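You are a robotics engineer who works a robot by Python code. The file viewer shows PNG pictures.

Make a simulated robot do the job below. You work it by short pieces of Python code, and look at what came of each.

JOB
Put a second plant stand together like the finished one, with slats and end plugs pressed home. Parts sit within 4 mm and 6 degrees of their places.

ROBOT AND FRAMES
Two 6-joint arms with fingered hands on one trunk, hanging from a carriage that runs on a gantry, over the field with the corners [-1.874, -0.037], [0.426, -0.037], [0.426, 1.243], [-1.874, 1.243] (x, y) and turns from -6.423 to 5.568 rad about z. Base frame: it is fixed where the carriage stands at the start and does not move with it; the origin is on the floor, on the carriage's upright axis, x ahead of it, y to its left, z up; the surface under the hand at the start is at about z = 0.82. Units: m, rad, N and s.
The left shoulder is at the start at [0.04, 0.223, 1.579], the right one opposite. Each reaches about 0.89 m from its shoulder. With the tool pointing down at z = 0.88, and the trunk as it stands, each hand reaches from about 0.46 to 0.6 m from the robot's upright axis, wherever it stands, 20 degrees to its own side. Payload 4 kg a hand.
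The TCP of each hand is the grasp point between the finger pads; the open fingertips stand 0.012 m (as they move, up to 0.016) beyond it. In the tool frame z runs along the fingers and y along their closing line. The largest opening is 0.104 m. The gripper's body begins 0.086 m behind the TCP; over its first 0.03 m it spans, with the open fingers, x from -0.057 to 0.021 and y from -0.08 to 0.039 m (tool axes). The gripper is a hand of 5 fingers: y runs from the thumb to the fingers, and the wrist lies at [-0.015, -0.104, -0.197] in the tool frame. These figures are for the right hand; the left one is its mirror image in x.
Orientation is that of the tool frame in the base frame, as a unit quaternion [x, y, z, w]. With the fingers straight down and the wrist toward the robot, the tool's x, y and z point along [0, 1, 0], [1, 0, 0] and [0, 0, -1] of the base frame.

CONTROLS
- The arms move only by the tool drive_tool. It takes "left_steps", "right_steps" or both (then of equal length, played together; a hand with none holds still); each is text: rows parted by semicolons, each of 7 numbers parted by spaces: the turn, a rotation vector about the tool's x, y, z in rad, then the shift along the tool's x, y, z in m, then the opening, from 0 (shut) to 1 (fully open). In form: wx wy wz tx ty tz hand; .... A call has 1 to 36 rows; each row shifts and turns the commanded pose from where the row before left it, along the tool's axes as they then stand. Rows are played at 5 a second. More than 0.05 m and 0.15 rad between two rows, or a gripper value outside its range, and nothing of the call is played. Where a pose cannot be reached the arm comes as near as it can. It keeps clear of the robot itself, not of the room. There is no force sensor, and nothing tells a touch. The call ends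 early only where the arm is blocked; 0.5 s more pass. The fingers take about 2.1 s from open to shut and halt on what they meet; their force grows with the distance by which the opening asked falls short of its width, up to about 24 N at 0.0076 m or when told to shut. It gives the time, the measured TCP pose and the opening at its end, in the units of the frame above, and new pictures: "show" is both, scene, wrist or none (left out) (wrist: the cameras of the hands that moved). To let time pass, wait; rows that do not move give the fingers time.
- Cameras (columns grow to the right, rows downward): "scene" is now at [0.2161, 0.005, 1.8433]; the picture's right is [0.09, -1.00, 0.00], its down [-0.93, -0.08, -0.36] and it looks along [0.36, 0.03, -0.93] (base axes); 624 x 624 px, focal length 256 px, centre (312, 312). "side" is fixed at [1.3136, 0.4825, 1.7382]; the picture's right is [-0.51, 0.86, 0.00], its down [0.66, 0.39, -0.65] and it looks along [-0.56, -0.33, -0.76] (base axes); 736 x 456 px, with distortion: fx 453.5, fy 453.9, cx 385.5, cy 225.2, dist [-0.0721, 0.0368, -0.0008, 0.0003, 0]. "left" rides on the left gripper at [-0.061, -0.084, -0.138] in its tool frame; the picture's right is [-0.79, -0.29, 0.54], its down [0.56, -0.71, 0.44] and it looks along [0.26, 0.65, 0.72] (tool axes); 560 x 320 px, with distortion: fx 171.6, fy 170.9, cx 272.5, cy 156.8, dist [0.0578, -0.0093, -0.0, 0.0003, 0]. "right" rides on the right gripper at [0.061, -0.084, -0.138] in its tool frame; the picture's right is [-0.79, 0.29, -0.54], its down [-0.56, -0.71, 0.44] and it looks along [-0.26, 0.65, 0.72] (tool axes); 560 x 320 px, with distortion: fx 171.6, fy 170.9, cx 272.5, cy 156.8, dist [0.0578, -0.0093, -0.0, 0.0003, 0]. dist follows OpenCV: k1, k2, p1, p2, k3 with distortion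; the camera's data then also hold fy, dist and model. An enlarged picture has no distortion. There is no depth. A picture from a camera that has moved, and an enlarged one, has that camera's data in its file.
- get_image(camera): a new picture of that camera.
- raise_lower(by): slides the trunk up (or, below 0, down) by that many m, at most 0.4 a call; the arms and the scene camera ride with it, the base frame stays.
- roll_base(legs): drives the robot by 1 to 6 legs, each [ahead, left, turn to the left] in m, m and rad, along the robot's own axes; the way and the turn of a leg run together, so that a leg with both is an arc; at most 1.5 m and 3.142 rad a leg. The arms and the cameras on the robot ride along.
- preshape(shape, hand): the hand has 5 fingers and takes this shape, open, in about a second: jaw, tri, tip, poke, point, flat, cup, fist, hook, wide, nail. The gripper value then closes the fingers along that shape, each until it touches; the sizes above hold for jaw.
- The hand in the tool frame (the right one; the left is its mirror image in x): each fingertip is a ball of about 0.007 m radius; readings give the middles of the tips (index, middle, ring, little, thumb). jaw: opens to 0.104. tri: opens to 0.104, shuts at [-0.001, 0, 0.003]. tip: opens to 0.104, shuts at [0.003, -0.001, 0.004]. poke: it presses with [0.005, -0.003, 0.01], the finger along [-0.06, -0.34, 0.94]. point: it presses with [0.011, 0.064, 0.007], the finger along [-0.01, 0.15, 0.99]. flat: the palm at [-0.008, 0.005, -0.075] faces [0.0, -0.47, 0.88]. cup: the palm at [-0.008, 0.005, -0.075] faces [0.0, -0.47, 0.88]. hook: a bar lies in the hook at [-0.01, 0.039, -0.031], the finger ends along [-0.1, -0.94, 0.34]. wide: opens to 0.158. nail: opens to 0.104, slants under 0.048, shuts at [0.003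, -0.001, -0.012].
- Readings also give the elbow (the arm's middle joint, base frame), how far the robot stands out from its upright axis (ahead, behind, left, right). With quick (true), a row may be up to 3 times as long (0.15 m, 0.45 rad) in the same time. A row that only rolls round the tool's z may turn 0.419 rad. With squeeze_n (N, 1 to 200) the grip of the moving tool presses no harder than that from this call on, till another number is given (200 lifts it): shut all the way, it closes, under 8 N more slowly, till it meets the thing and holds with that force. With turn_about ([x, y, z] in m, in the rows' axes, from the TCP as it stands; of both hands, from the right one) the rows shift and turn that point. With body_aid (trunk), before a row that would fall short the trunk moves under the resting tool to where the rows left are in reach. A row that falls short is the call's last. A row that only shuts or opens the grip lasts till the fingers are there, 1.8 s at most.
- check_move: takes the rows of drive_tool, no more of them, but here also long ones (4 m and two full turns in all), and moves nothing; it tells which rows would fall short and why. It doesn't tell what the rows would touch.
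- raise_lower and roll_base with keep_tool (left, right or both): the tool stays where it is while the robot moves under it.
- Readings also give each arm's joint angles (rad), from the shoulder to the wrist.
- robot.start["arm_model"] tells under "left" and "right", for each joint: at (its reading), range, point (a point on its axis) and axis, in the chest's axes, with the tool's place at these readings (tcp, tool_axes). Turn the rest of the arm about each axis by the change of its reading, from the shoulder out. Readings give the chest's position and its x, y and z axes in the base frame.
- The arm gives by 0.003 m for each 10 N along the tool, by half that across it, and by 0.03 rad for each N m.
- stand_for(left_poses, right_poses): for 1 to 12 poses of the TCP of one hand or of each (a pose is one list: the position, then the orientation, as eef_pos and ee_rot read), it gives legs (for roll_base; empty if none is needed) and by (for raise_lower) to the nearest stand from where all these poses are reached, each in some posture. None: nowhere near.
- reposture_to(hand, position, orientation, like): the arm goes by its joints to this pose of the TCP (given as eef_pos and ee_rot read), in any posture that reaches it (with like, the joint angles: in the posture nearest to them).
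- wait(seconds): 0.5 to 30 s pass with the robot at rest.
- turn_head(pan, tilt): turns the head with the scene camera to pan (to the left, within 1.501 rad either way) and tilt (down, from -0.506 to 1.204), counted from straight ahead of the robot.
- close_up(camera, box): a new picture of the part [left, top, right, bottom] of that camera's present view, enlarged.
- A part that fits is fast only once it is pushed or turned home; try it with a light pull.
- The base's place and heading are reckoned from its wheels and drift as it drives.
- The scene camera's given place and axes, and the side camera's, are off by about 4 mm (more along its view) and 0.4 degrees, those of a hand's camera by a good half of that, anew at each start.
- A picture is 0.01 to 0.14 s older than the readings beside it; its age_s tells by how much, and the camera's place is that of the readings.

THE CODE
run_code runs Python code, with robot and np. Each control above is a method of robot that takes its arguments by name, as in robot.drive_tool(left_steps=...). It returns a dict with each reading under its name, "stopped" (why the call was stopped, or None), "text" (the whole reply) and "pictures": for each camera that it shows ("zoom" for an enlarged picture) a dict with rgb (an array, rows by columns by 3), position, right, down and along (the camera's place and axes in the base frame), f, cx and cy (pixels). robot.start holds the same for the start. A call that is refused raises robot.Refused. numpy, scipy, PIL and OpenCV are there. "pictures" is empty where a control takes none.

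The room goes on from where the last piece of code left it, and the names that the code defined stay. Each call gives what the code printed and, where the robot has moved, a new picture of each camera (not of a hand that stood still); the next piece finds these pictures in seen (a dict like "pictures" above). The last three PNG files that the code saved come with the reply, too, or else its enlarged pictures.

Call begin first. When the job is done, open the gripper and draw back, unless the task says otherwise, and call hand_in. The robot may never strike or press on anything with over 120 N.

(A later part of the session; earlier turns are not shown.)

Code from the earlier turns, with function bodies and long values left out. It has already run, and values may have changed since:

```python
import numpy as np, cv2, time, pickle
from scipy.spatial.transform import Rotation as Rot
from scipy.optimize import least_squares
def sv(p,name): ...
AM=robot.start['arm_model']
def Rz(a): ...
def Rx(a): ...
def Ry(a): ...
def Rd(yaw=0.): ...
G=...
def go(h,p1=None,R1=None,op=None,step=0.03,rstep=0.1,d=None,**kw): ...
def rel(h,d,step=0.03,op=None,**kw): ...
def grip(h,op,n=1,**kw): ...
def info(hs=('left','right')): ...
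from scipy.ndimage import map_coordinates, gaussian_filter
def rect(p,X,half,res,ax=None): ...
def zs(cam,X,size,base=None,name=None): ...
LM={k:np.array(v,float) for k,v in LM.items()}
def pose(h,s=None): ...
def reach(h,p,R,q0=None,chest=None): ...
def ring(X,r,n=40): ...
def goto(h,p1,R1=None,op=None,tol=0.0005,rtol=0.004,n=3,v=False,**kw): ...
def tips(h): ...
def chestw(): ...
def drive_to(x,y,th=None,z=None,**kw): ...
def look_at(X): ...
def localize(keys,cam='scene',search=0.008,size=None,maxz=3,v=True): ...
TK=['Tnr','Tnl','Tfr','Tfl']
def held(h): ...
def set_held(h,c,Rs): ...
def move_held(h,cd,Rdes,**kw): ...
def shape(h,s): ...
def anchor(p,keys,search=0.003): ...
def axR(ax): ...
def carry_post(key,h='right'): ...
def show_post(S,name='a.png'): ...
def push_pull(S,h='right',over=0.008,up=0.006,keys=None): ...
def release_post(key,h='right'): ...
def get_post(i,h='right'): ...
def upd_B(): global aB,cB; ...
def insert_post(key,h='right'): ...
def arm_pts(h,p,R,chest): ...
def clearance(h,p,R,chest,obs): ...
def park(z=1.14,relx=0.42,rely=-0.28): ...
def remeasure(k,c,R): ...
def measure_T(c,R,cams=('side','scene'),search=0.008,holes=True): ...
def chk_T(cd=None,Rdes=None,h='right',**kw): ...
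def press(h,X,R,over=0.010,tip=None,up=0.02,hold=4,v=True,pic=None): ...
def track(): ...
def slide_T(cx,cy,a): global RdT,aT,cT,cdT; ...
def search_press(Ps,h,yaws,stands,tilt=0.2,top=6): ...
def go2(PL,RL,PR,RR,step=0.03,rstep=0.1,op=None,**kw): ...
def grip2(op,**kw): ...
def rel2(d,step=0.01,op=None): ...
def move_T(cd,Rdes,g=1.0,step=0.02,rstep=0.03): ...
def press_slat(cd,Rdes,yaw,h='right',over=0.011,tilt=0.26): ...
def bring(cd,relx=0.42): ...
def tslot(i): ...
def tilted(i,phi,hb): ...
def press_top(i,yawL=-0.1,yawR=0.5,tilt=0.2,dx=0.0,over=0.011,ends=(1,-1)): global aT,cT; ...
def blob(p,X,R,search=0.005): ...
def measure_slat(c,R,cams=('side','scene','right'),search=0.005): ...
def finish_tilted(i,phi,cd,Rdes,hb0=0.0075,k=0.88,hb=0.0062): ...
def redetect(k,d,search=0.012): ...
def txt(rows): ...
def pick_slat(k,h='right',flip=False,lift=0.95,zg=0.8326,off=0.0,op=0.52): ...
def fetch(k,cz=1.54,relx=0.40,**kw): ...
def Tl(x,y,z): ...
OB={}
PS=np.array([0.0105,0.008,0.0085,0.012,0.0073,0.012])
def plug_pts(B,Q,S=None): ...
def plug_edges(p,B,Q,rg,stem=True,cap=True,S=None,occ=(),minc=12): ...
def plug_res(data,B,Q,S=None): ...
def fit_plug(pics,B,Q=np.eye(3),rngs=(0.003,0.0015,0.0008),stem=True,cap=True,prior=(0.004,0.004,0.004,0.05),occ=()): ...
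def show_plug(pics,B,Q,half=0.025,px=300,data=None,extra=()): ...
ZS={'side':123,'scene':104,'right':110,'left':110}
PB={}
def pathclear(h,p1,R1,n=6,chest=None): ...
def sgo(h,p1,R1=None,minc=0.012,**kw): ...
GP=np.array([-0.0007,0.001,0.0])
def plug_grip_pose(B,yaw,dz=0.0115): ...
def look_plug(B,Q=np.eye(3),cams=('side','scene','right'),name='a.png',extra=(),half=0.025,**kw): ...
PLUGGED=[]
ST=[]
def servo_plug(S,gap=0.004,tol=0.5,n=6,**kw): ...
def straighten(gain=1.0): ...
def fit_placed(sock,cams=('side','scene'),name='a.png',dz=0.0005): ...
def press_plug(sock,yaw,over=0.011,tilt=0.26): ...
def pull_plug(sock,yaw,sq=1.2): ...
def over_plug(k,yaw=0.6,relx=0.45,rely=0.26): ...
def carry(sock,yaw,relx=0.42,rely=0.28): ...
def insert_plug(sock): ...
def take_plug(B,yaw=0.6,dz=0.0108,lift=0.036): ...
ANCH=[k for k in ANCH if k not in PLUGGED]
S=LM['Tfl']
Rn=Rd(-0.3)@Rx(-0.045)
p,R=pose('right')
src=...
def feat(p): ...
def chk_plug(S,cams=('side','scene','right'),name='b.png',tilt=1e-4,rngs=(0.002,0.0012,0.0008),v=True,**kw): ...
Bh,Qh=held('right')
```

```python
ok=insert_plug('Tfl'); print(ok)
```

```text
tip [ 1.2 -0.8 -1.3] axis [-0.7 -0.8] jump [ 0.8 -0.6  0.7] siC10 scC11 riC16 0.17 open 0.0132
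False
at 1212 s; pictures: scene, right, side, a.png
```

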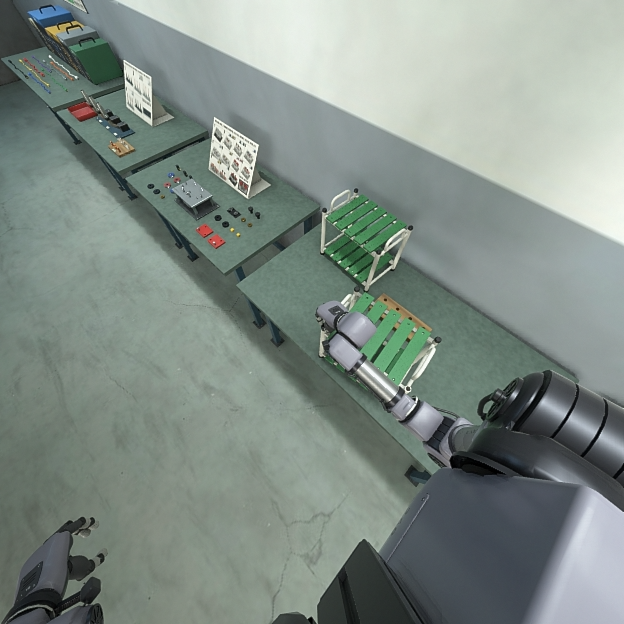

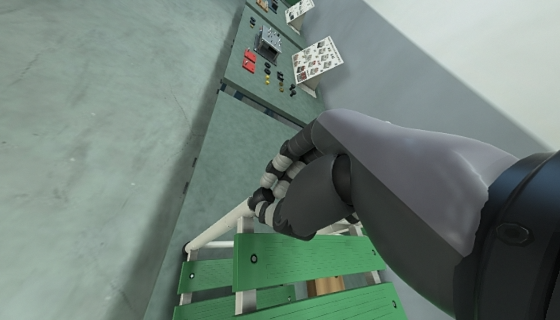

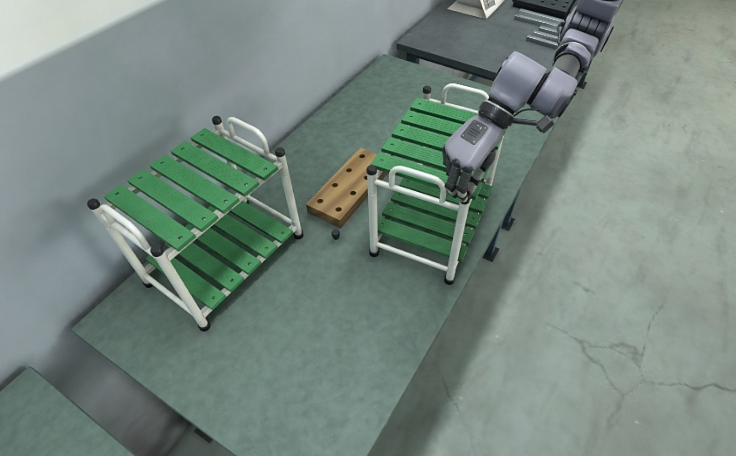

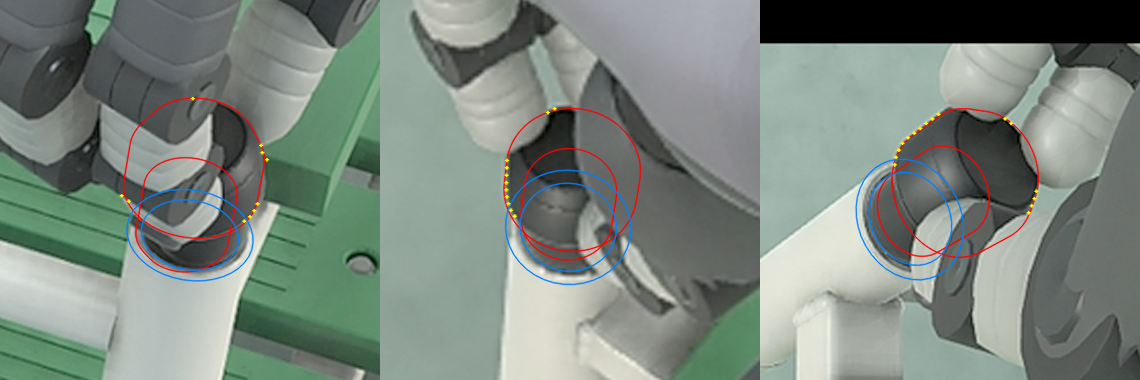

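```python
rel('right',[0,0,0.018],step=0.004); rel('right',[0.0,0.045,0.005],step=0.015)
def fit_free(name='a.png',tilt=0.05,cams=('side','scene','right')):
    B0,Q0=held('right'); pics=[feat(zs(c,B0,{'side':123,'scene':104,'right':94}[c])) for c in cams]
    for p in pics:
        if p['cam']=='scene': anchor(p,[k for k in ANCH if k not in PLUGGED])
    T=tips('right'); occ=[(T[i],0.0075) for i in (0,1,4)]
    iw=[i for i,p in enumerate(pics) if p['cam']=='right']; pos0={i:pics[i]['position'].copy() for i in iw}
    x=np.zeros(7); f=lambda x:(B0+x[:3],Rot.from_rotvec([x[3],x[4],0]).as_matrix()@Q0)
    def setw(x):
        for i in iw: pics[i]['position']=pos0[i]+x[5]*pics[i]['right']+x[6]*pics[i]['down']
    for rg in (0.003,0.002,0.0012,0.0008):
        setw(x); data=[d for p in pics for d in plug_edges(p,*f(x),rg,True,True,occ=occ)]
        def res(x):
            setw(x); return np.r_[x/np.array([0.002]*3+[tilt]*2+[0.0015]*2),plug_res(data,*f(x))]
        s=least_squares(res,x,loss='cauchy' if rg<0.002 else 'soft_l1',f_scale=1.5,x_scale=[1e-3]*3+[5e-2]*2+[1e-3]*2); x=s.x
    setw(x); B,Q=f(x)
    print('  free',((B-B0)*1e3).round(1),'axis',np.degrees(Q[:2,2]).round(1),'w',(x[5:]*1e3).round(1),' '.join('%s%s%d'%(d[0]['cam'][:2],'CS'[d[1]],len(d[2])) for d in data),'%.2f'%(np.median(np.abs(s.fun[7:]))*0.2))
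    if name: sv(show_plug(pics,B,Q,0.022,px=380,data=data,extra=[B+ring([0,0,0.012],0.0078)@Q.T]),name)
    set_held('right',B,Q); return B,Q
fit_free(); fit_free('b.png'); print(G.s['right_opening'])
```

```text
free [-0.6  1.5  0.2] axis [ 7.1 -6.4] w [-0.7  0.1] siC14 siS22 scC15 scS11 riC17 riS18 0.07
  free [ 0. -0. -0.] axis [ 7.2 -6.4] w [-0.7  0.1] siC14 siS22 scC16 scS11 riC17 riS18 0.09
0.0132
at 1215 s; pictures: scene, right, side, a.png, b.png
```

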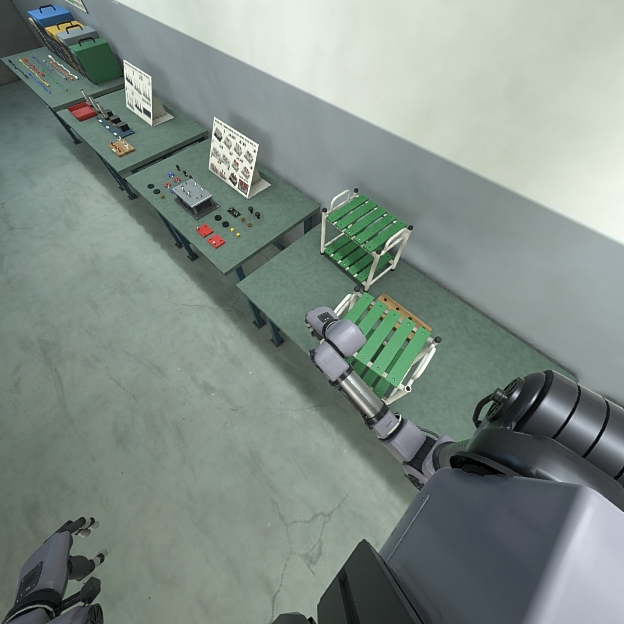

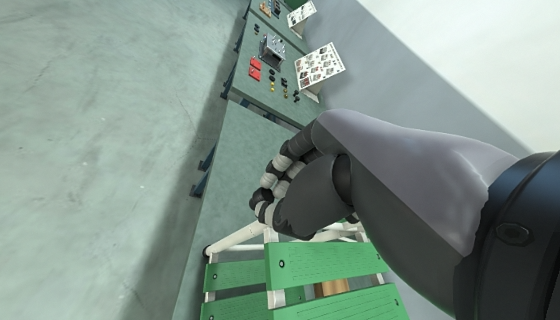

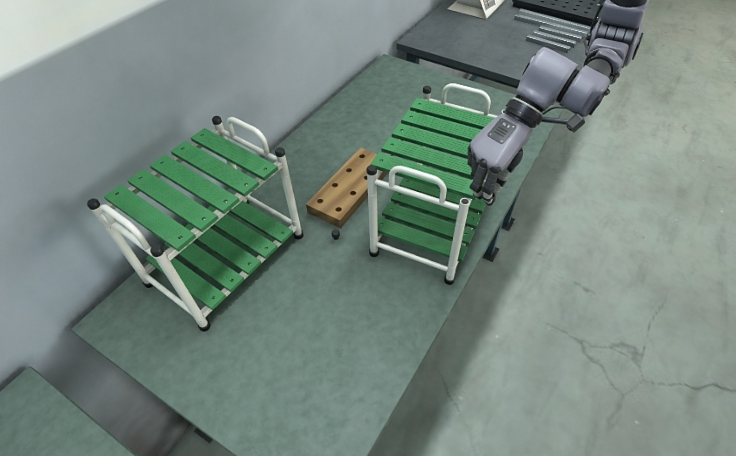

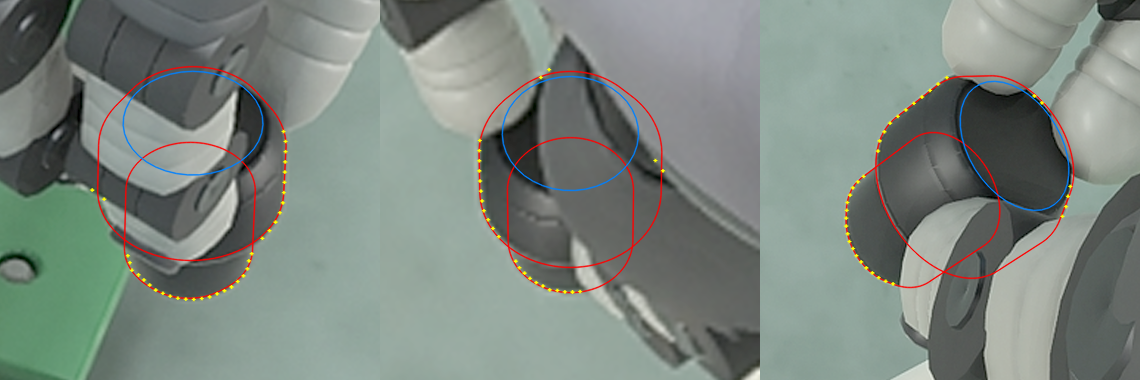

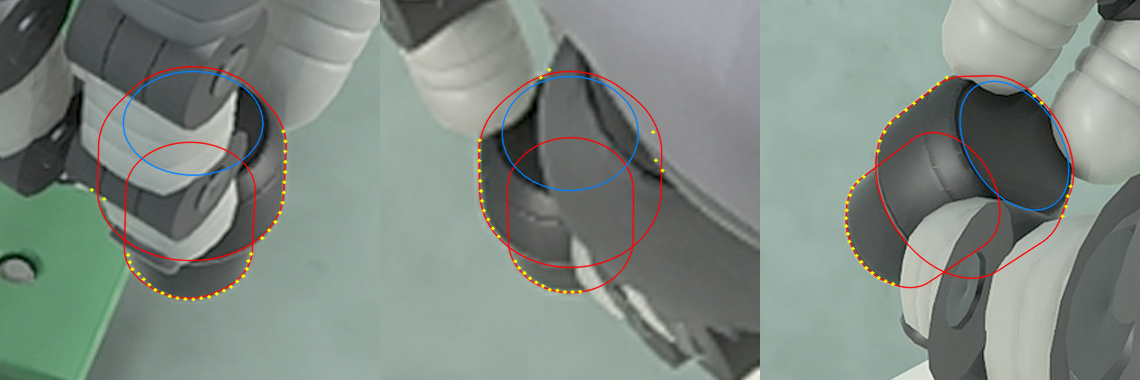

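```python
straighten(1.0); B_,Q_=fit_free('a.png')
if np.degrees(np.linalg.norm(Q_[:2,2]))>1.2: straighten(0.8); fit_free('a.png')
Bh,Qh=held('right'); move_held('right',S+[0,0,0.012+0.016],Qh,step=0.015); chk_plug(S,name=None,rngs=(0.003,0.002,0.0012,0.0008))
print(servo_plug(S,gap=0.009,n=3,tol=0.6,name=None))
print(servo_plug(S,gap=0.003,n=4,tol=0.45)); info('right')
```

```text
free [-1.4  1.  -0.6] axis [0.4 0.3] w [-1.   0.9] siC17 siS24 scC12 scS1 riC22 riS18 0.08
  tip [ 1.  -0.9 15.9] axis [0.4 0.3] jump [ 1.7 -0.2 -0.5] siC20 siS11 scC10 scS0 riC20 riS14 0.12 open 0.0132
  tip [ 0.4 -0.1  8.8] axis [0.3 0.2] jump [-0.7  0.   0.1] siC21 siS7 scC10 scS0 riC20 riS4 0.20 open 0.0132
True
  tip [ 0.3 -0.3  2.4] axis [0.4 0.3] jump [-0.4 -1.2 -0.2] siC16 siS0 scC9 scS0 riC20 riS0 0.17 open 0.0132
True
right [0.713  0.3062 1.1293] ypr [-16.24 -13.81  -3.63] open 0.0132 tri q [-0.27  0.04  0.    1.92 -0.35 -0.82  0.42]
base [0.2864, 0.6371, -0.0] chest [0.2846, 0.6361, 1.6206] head [-0.785, 1.079] t 1217.6
at 1218 s; pictures: scene, right, side, a.png, b.png
```

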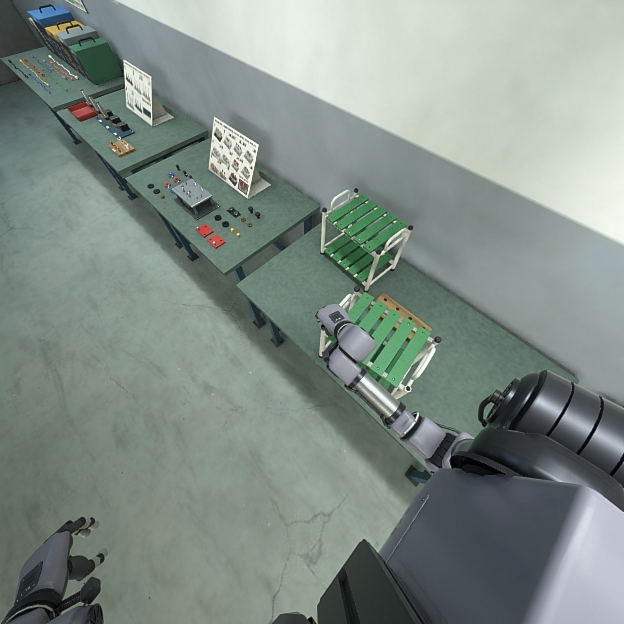

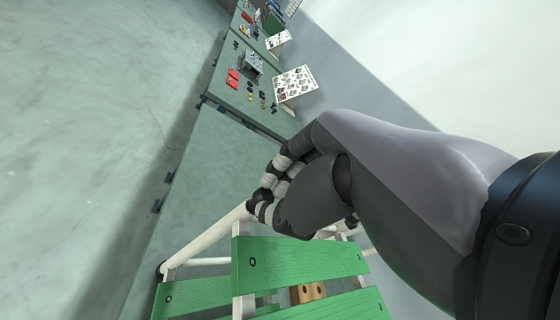

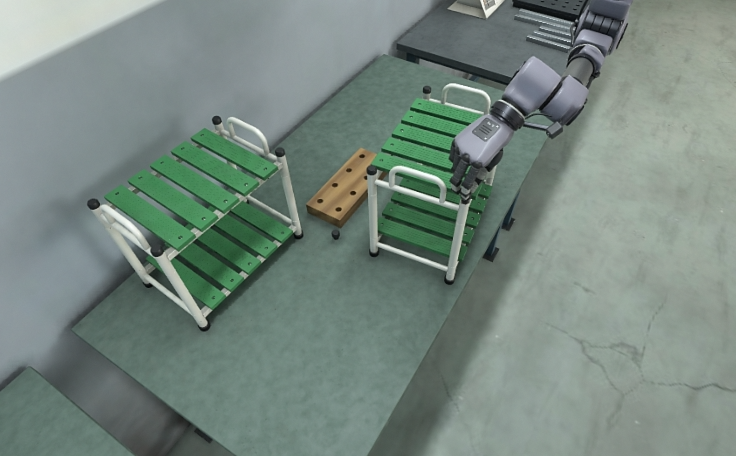

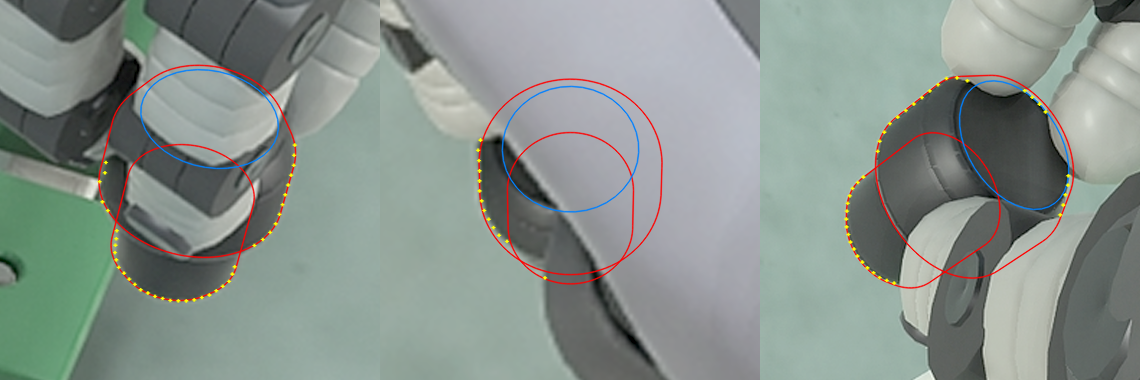

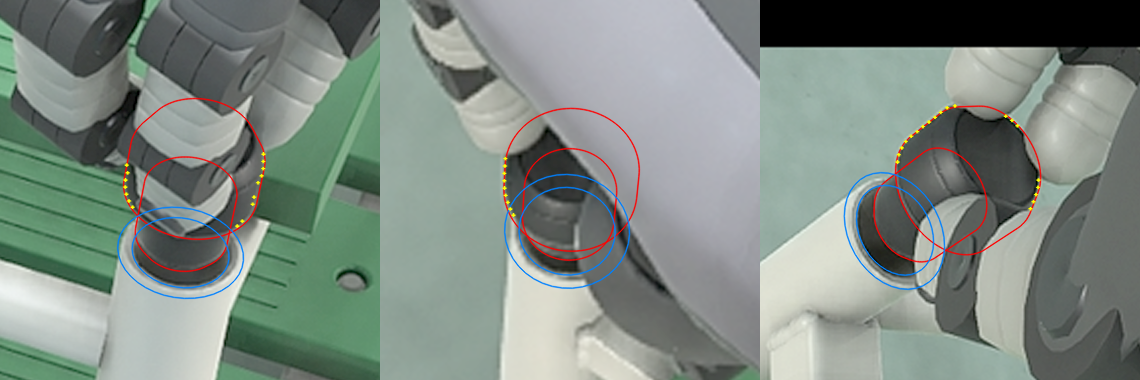

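```python
def insert_plug(sock,depth=0.0095):
    S=LM[sock]
    rel('right',[0,0,-0.007],step=0.002); e=chk_plug(S,name='a.png',stem=False)
    if not(np.linalg.norm(e[:2])<1.5 and e[2]<-2.8): return False
    rel('right',[-0.3e-3*e[0],-0.3e-3*e[1],-depth-e[2]*1e-3],step=0.002); e=chk_plug(S,stem=False,name=None)
    if not(np.linalg.norm(e[:2])<1.5 and e[2]<-7.5): return False
    grip('right',0.26); grip('right',0.26); rel('right',[0,0,0.02],step=0.005); rel('right',[0,0,0.04]); PLUGGED.append(sock)
    fit_placed(sock,name='b.png'); return True
ok=insert_plug('Tfl'); print(ok)
```

```text
tip [-0.1 -0.  -4. ] axis [0.5 0.2] jump [-0.2  0.5  0.2] siC13 scC9 riC20 0.13 open 0.0132
  tip [ 0.3  0.1 -9. ] axis [0.3 0.2] jump [1.7 0.3 2. ] siC16 scC16 riC14 0.22 open 0.0132
Tfl plug offset [ 0.11 -0.14  0.78] siC47 scC59 0.21
True
at 1224 s; pictures: scene, right, side, a.png, b.png
```

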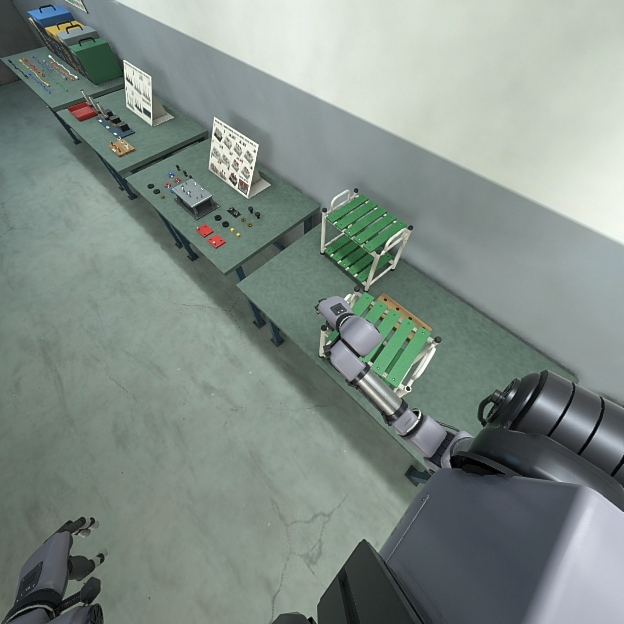

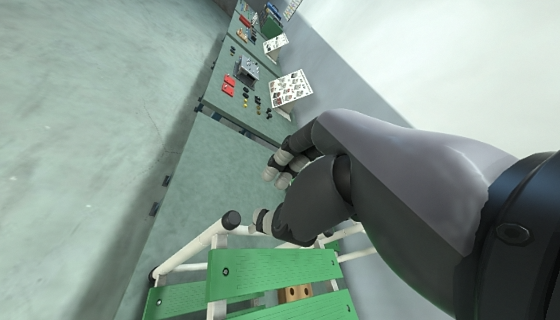

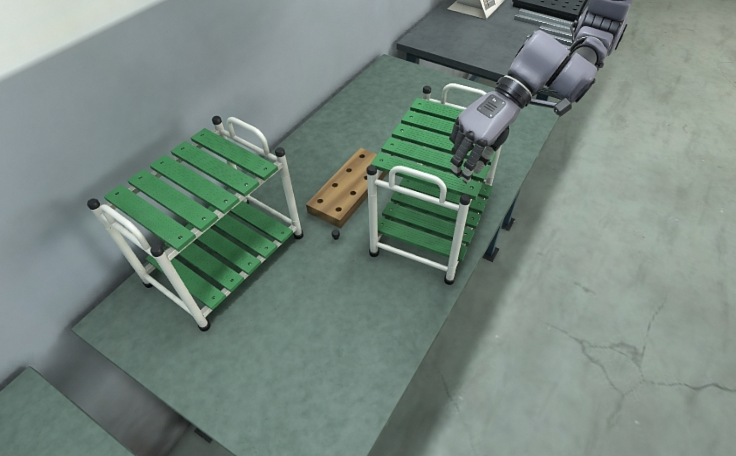

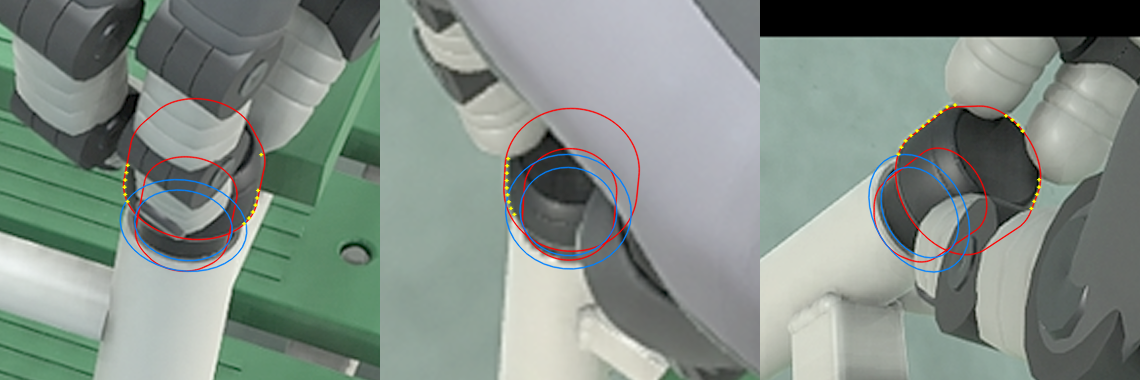

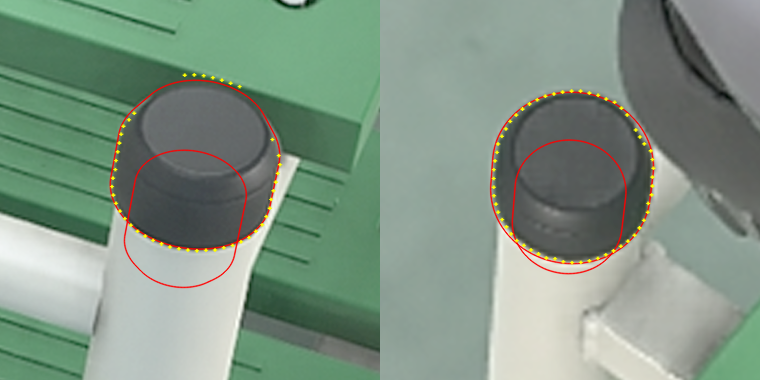

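```python
ANCH=[k for k in ANCH if k not in PLUGGED]
def pull_plug(sock,yaw,sq=1.2):
    S=LM[sock]; P,R=plug_grip_pose(S,yaw,dz=0.008)
    go('right',P+[0,0,0.065],R,rstep=0.12); shape('right','tri'); grip('right',0.3); grip('right',0.3)
    goto('right',P+[0,0,0.016],R,n=2,tol=0.001,rtol=0.01,step=0.02); goto('right',P,R,n=1,step=0.005)
    grip('right',0,squeeze_n=sq)
    for i in range(4):
        o=G.s['right_opening']; grip('right',0)
        if abs(G.s['right_opening']-o)<0.0004 and o<0.023: break
    z0=pose('right')[0][2]; print('open',G.s['right_opening'],((tips('right')[[0,1,4]]-S)*1e3).round(1).tolist())
    def shot():
        hk=min(ST,key=lambda k:np.linalg.norm(LM[k]-S))
        ps=[zs('side',S,123),anchor(zs('scene',S,104),ANCH),anchor(zs('right',(S+LM[hk])/2,180),[hk],search=0.004)]
        return show_plug(ps,S+[0,0,0.0004],np.eye(3),0.022,px=330)
    im0=shot(); rel('right',[0,0,0.0055],step=0.001); print('rose',(pose('right')[0][2]-z0)*1e3,'open',G.s['right_opening']); im1=shot()
    sv(np.vstack([im0,im1]),'b.png')
    grip('right',0.3,squeeze_n=10); grip('right',0.3); rel('right',[0,0,0.02],step=0.007); rel('right',[0,0,0.04])
rel('right',[0,0,0.015])
press_plug('Tfl',0.6); pull_plug('Tfl',0.5); info('right')
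```

```text
press dev [ 2.   0.2 -0.9] F~34 tip [0.0056, -0.0024, 0.0038] []
Tfl plug offset [-0.27 -0.19  0.58] siC50 scC60 0.17
open 0.0137 [[8.2, 11.8, 3.5], [17.1, -1.8, 4.4], [-15.9, -8.6, 4.0]]
rose 5.600000000000049 open 0.0136
right [0.711  0.3067 1.1738] ypr [28.87 -2.48 -0.14] open 0.0305 tri q [-0.18  0.54  0.    2.07  0.72 -1.16 -0.26]
base [0.2864, 0.6371, -0.0] chest [0.2846, 0.6362, 1.6206] head [-0.785, 1.079] t 1247.7
at 1248 s; pictures: scene, right, side, a.png, b.png
```

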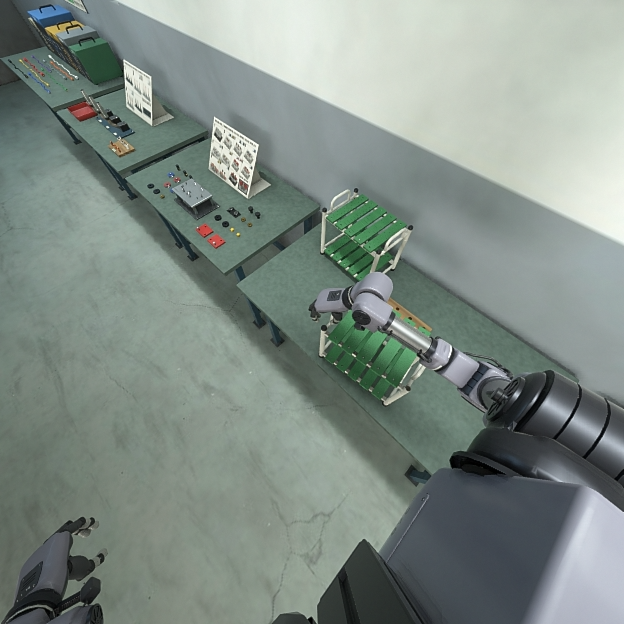

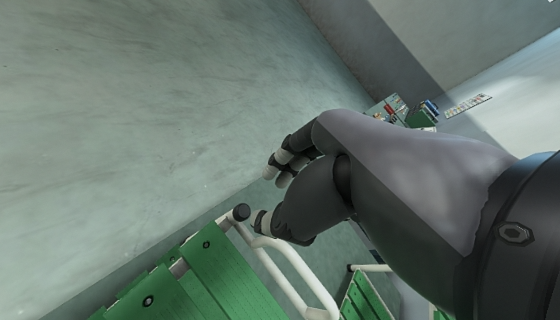

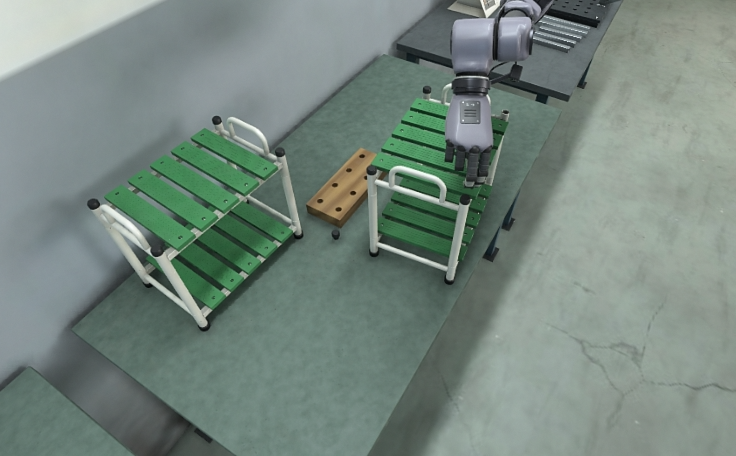

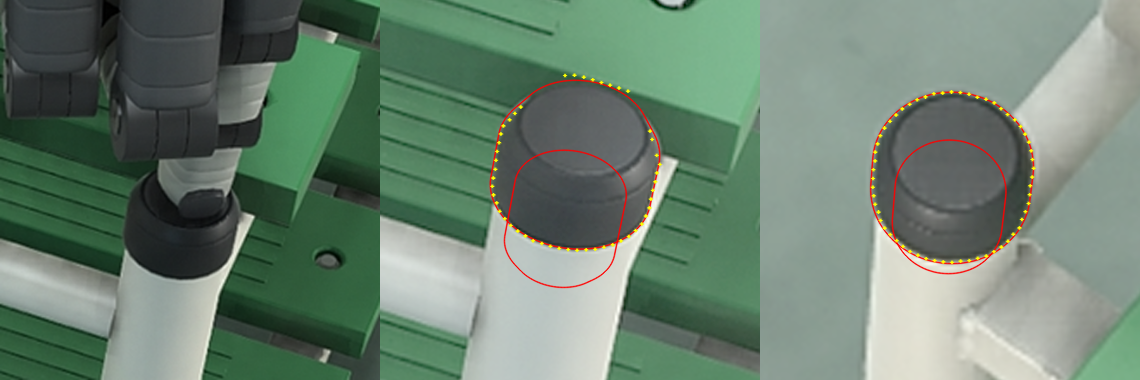

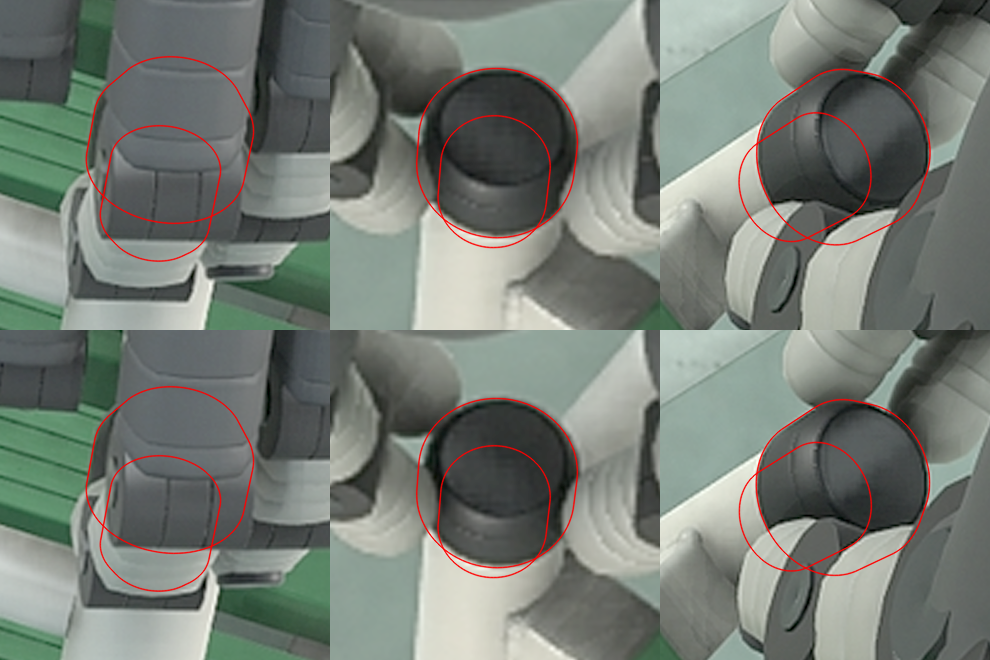

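```python
z=zs('side',PB['d']+[-0.01,-0.03,0.01],123)
im,n,e1,e2=rect(z,[0.73,-0.04,0.8552],0.08,0.0002)
def px(X,c=np.array([0.73,-0.04,0.8552]),res=0.0002): d=np.array(X)-c; return (int(n+d@e1/res),int(n+d@e2/res))
im=im.copy()
for x in np.arange(0.66,0.81,0.01): cv2.line(im,px([x,0.04,0]),px([x,0.035,0]),(255,255,0),1); cv2.putText(im,'%.2f'%x,px([x,0.034,0]),0,0.4,(255,255,0),1)
for y in np.arange(-0.11,0.04,0.01): cv2.line(im,px([0.81,y,0]),px([0.805,y,0]),(255,255,0),1); cv2.putText(im,'%.2f'%y,px([0.802,y+0.003,0]),0,0.4,(255,255,0),1)
cv2.circle(im,px(PB['d']),int(0.0105/0.0002),(255,0,0),1)
cv2.line(im,px([0.712,0.03,0]),px([0.712,-0.12,0]),(0,255,255),1)
sv(im,'a.png')
# finished stand corner plug
pics=[feat(zs('side',[0.787,-0.088,1.1],123)),feat(anchor(zs('scene',[0.787,-0.088,1.1],104),ANCH))]
Bf,_=fit_plug(pics,[0.787,-0.088,1.1],stem=False,prior=(0.004,0.004,0.003,1e-4),rngs=(0.004,0.002,0.001)); print(Bf,G.got,G.m)
```

```text
[ 0.7881 -0.0907  1.1005] siC59 scC60 0.13158580042245457
at 1248 s; pictures: a.png
```

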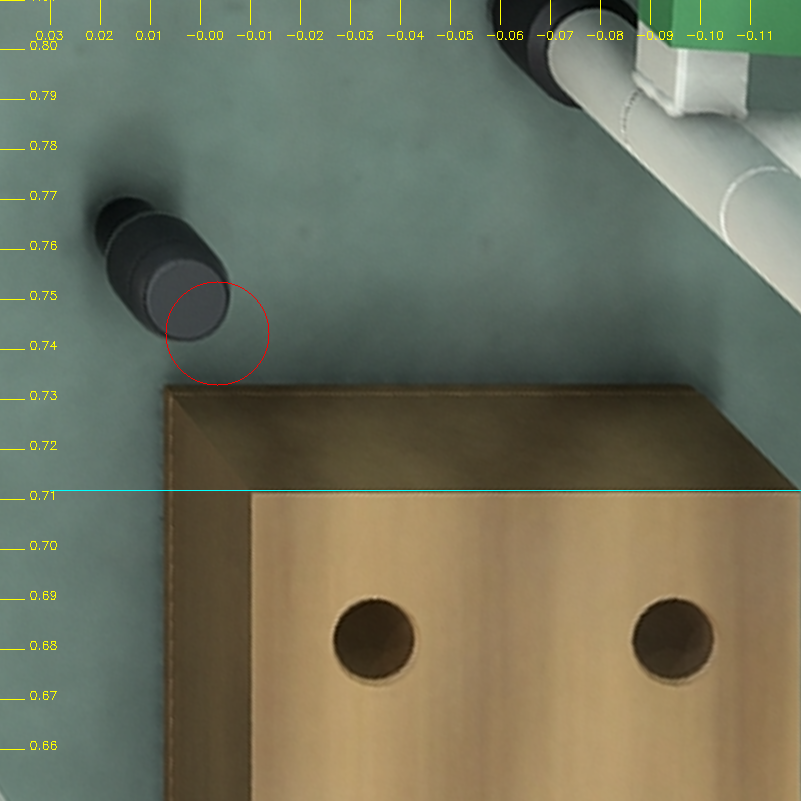

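```python
ch,_=chestw(); Rq=Rd(-0.9); Pq=np.array([0.72,0.21,1.2]); print(reach('right',Pq,Rq))
p,R=pose('right'); go('right',[p[0],p[1],1.2]); go('right',Pq,Rq,rstep=0.12); grip('right',0.27); grip('right',0.27)
p,R=pose('right'); z=zs('side',p+[0,0,0.04],160)
c=p+R@[0,0,-0.04]; res=0.00025
im,n,e1,e2=rect(z,c,0.09,res,ax=(R[:,1],R[:,2])); im=np.clip(255*(im/255.)**0.7,0,255).astype(np.uint8).copy()
for y in np.arange(-0.08,0.081,0.01): cv2.line(im,(int(n+y/res),0),(int(n+y/res),2*n),(255,255,0) if abs(y)>1e-6 else (255,0,0),1); cv2.putText(im,'%d'%round(y*1e3),(int(n+y/res)+2,12),0,0.4,(255,0,0),1)
for zz in np.arange(-0.12,0.041,0.01): cv2.line(im,(0,int(n+(zz+0.04)/res)),(2*n,int(n+(zz+0.04)/res)),(255,255,0) if abs(zz)>1e-6 else (255,0,0),1); cv2.putText(im,'%d'%round(zz*1e3),(2,int(n+(zz+0.04)/res)-2),0,0.4,(255,0,0),1)
sv(im,'a.png'); print(G.s['right_fingertips'],G.s['right_opening'],R.T@(z['position']-p))
```

```text
(array([-0.0198,  0.3025,  0.    ,  1.9469, -0.2158, -1.5366,  0.9305]), np.float64(8.892006174020356e-06), np.float64(0.4705118933011334))
[[0.007, 0.0209, 0.0032], [-0.01, 0.0212, 0.004], [-0.0257, -0.0066, -0.056], [-0.0414, -0.01, -0.062], [0.0007, -0.0222, 0.0026]] 0.0271 [ 0.6301  0.1579 -0.5372]
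at 1252 s; pictures: scene, right, side, a.png
```

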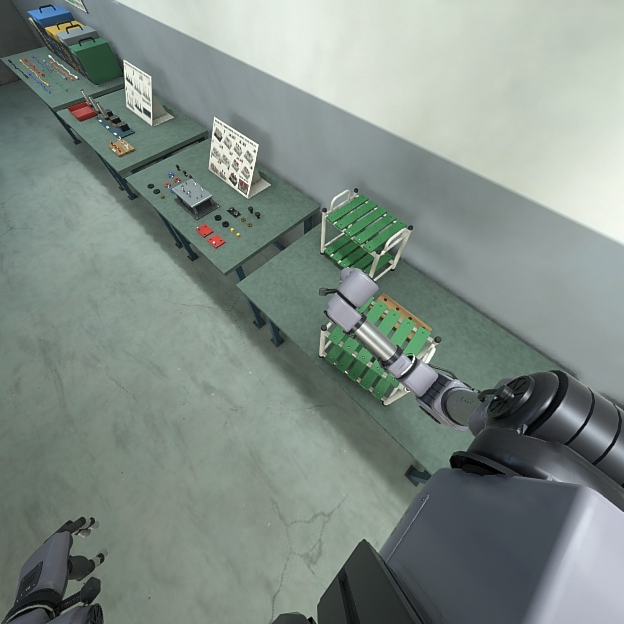

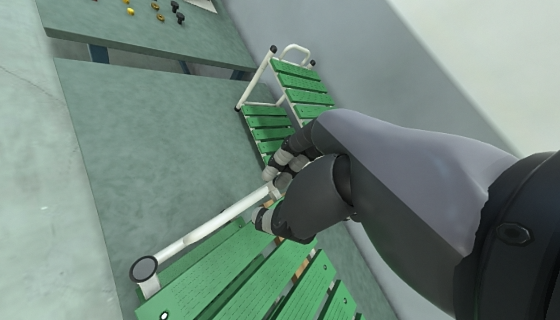

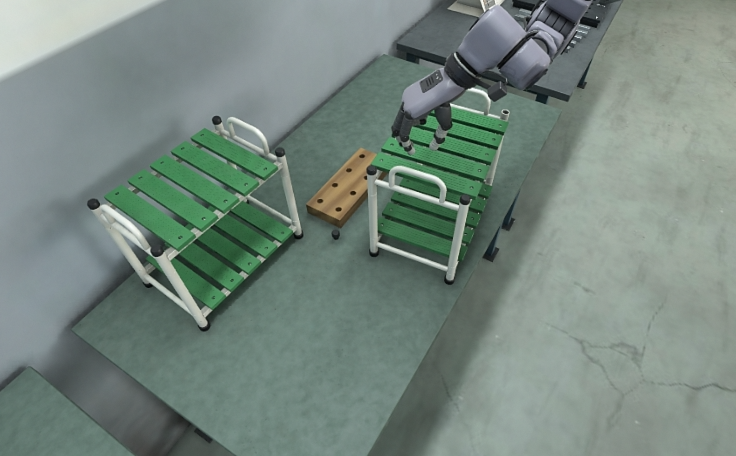

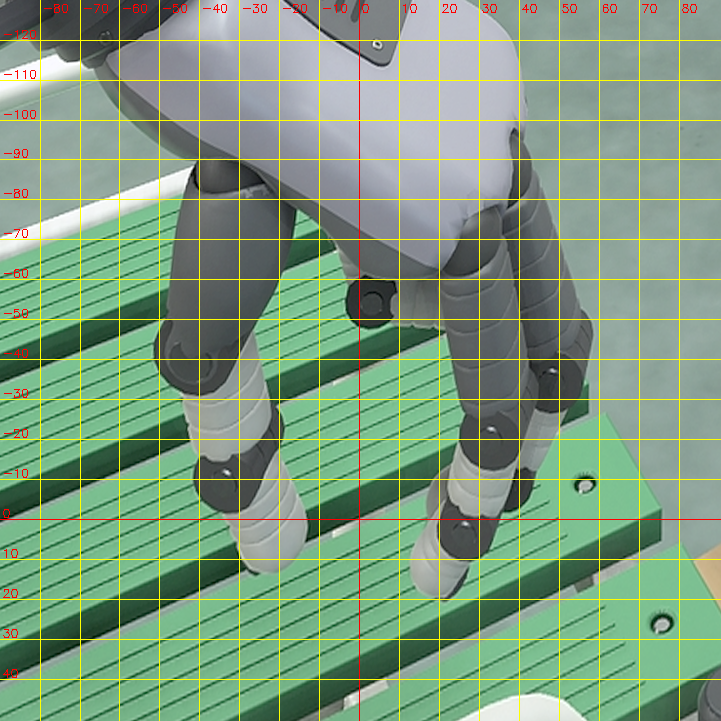

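```python
OB['Fpost']=(np.array([0.788,-0.0907,0.82]),np.array([0.788,-0.0907,1.112]),0.0105)
OB['Fbar']=(np.array([0.788,-0.0907,1.08]),np.array([0.775,-0.29,1.08]),0.007)
for k in ('pnr','pfr','pfl'): OB[k][1][2]=1.112
B=PB['d']; Rg=Rd(0.95)@Rx(-0.045)@Ry(-0.05); print('lean of hand top',(-Rg[:,2]).round(3), 'x_tool',Rg[:,0].round(2))
P=B+[0,0,0.0095]-Rd(0.95)@[-0.0007,0.0003,0]
print(AM['right']['range'])
for th in (0,0.2,0.4):
    for rx,ry in ((0.45,0.2),(0.45,0.26),(0.42,0.26)):
        for cz in (1.52,):
            b=P[:2]-(Rz(th)@[rx,-ry,0])[:2]; ch=np.r_[b,cz,th]
            q,e,o=clearance('right',P,Rg,ch,OB); m=sorted(o.items(),key=lambda t:t[1])[:3]
            q2,e2,mg2,Pj,_=arm_pts('right',P+[0,0,0.27],Rg,ch); _,_,mg,Pj0,_=arm_pts('right',P,Rg,ch)
            print(th,b.round(2),e,round(mg,2),round(mg2,2),q[[1,3,4,5,6]],'elb',Pj0[2].round(2),Pj[2].round(2),[(a,float(b)) for a,b in m])
```

```text
lean of hand top [-0.067 -0.007  0.998] x_tool [-0.81  0.58 -0.05]
[[-1.15192, 2.96706], [-0.40143, 2.56563], [0.0, 0.0], [0.03491, 2.51327], [-2.86234, 2.86234], [-2.00713, 2.00713], [-3.00197, 3.00197]]
0 [0.29 0.2 ] 0.0 0.45 0.36 [ 0.05  1.19  0.71 -0.95 -1.28] elb [ 0.4  -0.04  1.18] [ 0.39 -0.05  1.18] [('Fpost', 0.018), ('Fbar', 0.047), ('edgeR', 0.053)]
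0 [0.29 0.26] 0.0 0.57 0.44 [ 0.17  1.15  0.86 -0.97 -1.35] elb [ 0.41 -0.02  1.19] [ 0.38 -0.09  1.2 ] [('Fpost', 0.018), ('Fbar', 0.044), ('pnr', 0.046)]
0 [0.32 0.26] 0.0 0.58 0.34 [ 0.18  1.26  0.86 -0.97 -1.32] elb [ 0.4  -0.03  1.18] [ 0.38 -0.11  1.2 ] [('Fpost', 0.018), ('Fbar', 0.045), ('pnr', 0.046)]
0.2 [0.26 0.1 ] 0.0 0.41 0.39 [ 0.01  1.25  0.6  -0.83 -1.07] elb [ 0.39 -0.1   1.18] [ 0.39 -0.1   1.18] [('Fpost', 0.018), ('Fbar', 0.056), ('pfr', 0.075)]
0.2 [0.25 0.16] 0.0001 0.54 0.39 [ 0.14  1.22  0.76 -0.84 -1.12] elb [ 0.4  -0.09  1.18] [ 0.38 -0.14  1.19] [('Fpost', 0.018), ('Fbar', 0.054), ('pfr', 0.075)]
0.2 [0.28 0.17] 0.0 0.55 0.3 [ 0.15  1.33  0.76 -0.85 -1.1 ] elb [ 0.39 -0.09  1.18] [ 0.39 -0.16  1.19] [('Fpost', 0.018), ('Fbar', 0.055), ('pfr', 0.075)]
0.4 [0.25 0.01] 0.0001 0.37 0.31 [-0.03  1.28  0.43 -0.71 -0.82] elb [ 0.4  -0.16  1.18] [ 0.39 -0.14  1.18] [('Fpost', 0.018), ('Fbar', 0.058), ('pfr', 0.075)]
0.4 [0.23 0.06] 0.0 0.5 0.36 [ 0.1   1.26  0.6  -0.73 -0.88] elb [ 0.4  -0.15  1.18] [ 0.4  -0.18  1.18] [('Fpost', 0.018), ('Fbar', 0.058), ('pfr', 0.075)]
0.4 [0.25 0.07] 0.0 0.51 0.27 [ 0.1   1.36  0.59 -0.73 -0.86] elb [ 0.4  -0.15  1.18] [ 0.4  -0.19  1.18] [('Fpost', 0.018), ('Fbar', 0.058), ('pfr', 0.075)]
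at 1252 s; pictures: none, as the robot has not moved
```

```python
off=np.array([-0.02,0.012,0]); ch,_=chestw()
go('right',[ch[0]+0.43,ch[1]-0.3,1.21],Rd(0),rstep=0.12)
go('right',np.r_[ch[:2]+[0.45,-0.2],1.21]+off,Rg,rstep=0.1)
grip('right',0.25,squeeze_n=10)
drive_to(P[0]-0.45,P[1]+0.2,0); look_at(B+[-0.05,0.08,0.1])
localize(['Tnl']+ST,maxz=1)
sgo('right',np.r_[P[:2],1.15]+off,Rg,n=1)
ch,_=chestw(); print(pathclear('right',pose('right')[0]-[0,0,0.08],Rg,chest=np.r_[ch[:2],1.54,0]))
drive_to(P[0]-0.45,P[1]+0.2,0,z=1.54); localize(['Tnl']+ST,maxz=1)
sgo('right',P+off+[0,0,0.07],Rg,n=1,step=0.02)
zs('side',[0.76,-0.04,0.98],260,name='b.png'); zs('scene',[0.76,-0.04,0.98],120,name='c.png'); info('right')
```

```text
localize ['Tnl', 'sT0L', 'sT0R', 'sT1L', 'sT2L', 'sT3L'] shift mm [-1.1  0. ] rot 0.0009 res max 0.39 off [-0.0018  0.0011  0.0001]
((0.048, 'Fpost', 1.0), np.float64(0.0001))
localize ['Tnl', 'sT0L', 'sT1L', 'sT1R', 'sT2L'] shift mm [0.2 0. ] rot 0.0000 res max 0.39 off [-0.0016  0.0011  0.0002]
right [0.7211 0.0088 0.9094] ypr [54.79 -2.61 -2.54] open 0.0254 tri q [-0.    0.02  0.    1.48  0.62 -1.09 -1.15]
base [0.2939, 0.194, -0.003] chest [0.2915, 0.1946, 1.5398] head [-0.286, 1.199] t 1265.8
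at 1266 s; pictures: scene, right, left, side, b.png, c.png
```

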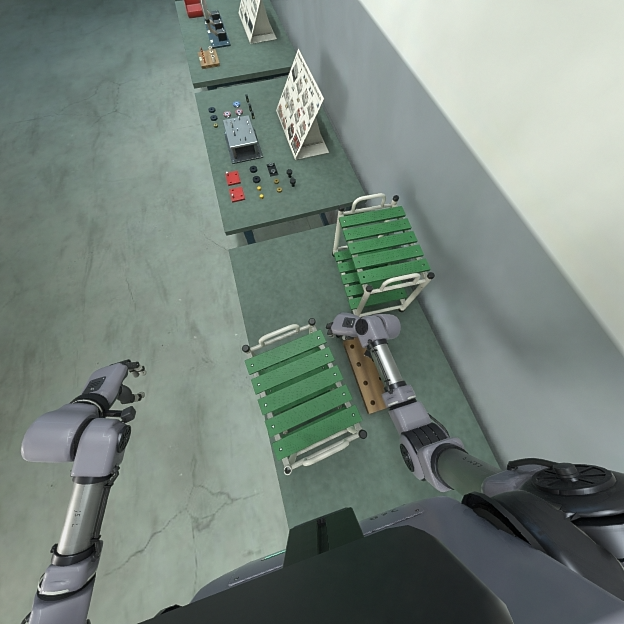

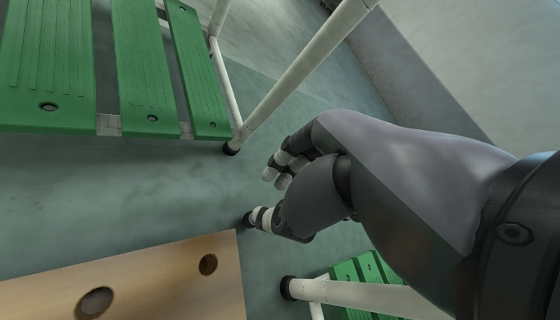

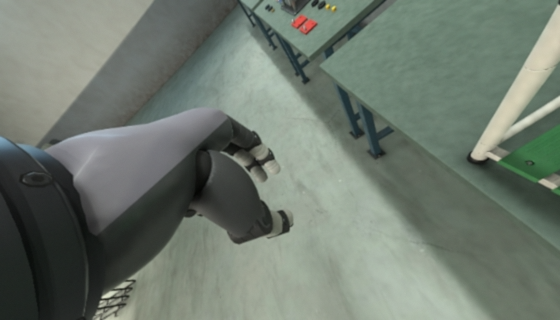

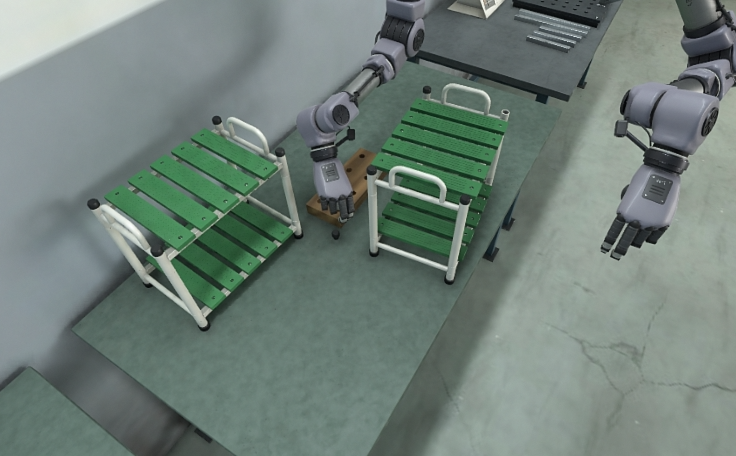

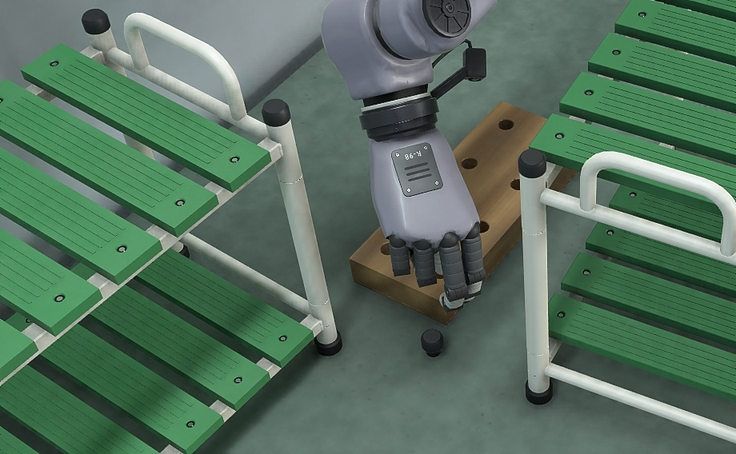

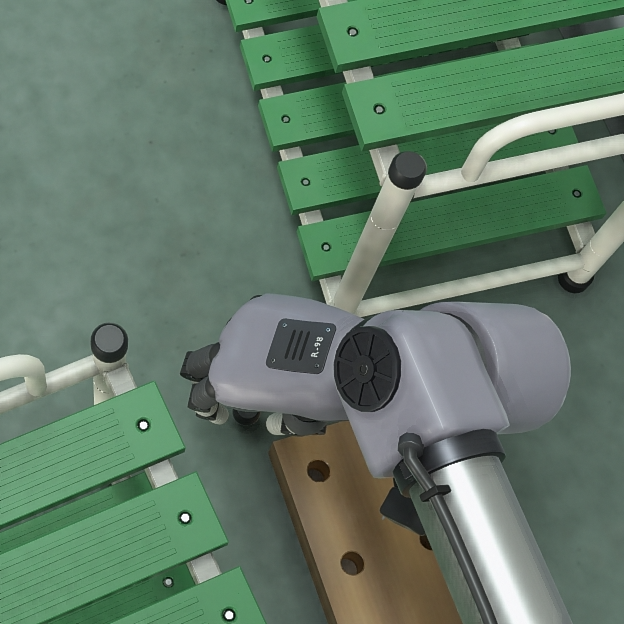

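```python
sgo('right',P+[0,0,0.035],Rg,n=2,tol=0.001,rtol=0.008,step=0.015)
B1,Q1=look_plug(B,stem=True,cams=('side','right'),prior=(0.004,0.004,0.0005,1e-4))
goto('right',P+[0,0,0.016],Rg,n=2,tol=0.001,rtol=0.008,step=0.006); e=pose('right')[0]-P; print(e*1e3)
rel('right',-e*[0.5,0.5,1],step=0.003); print((pose('right')[0]-P)*1e3,((tips('right')[[0,1,4]]-B)*1e3).round(1).tolist())
B1,Q1=look_plug(B,stem=True,cams=('side','scene','right'),prior=(0.004,0.004,0.001,1e-4),name='b.png',half=0.045)
```

```text
clear (0.018, 'Fpost', 1.0)
  plug [ 0.7426 -0.0033  0.8319] d [-0.7  0.2 -0.7] axis [-0.  0.] siC17 siS21 riC34 riS0 0.19
[ 0.0534  1.8776 15.1871]
[1.3536 0.2778 0.4871] [[7.1, 20.8, 6.4], [21.2, 11.4, 7.5], [-11.1, -16.1, 6.7]]
  plug [ 0.7421 -0.0046  0.8326] d [-1.3 -1.1 -0. ] axis [ 0. -0.] siC8 siS0 scC13 scS0 riC32 riS3 0.26
at 1271 s; pictures: scene, right, side, a.png, b.png
```

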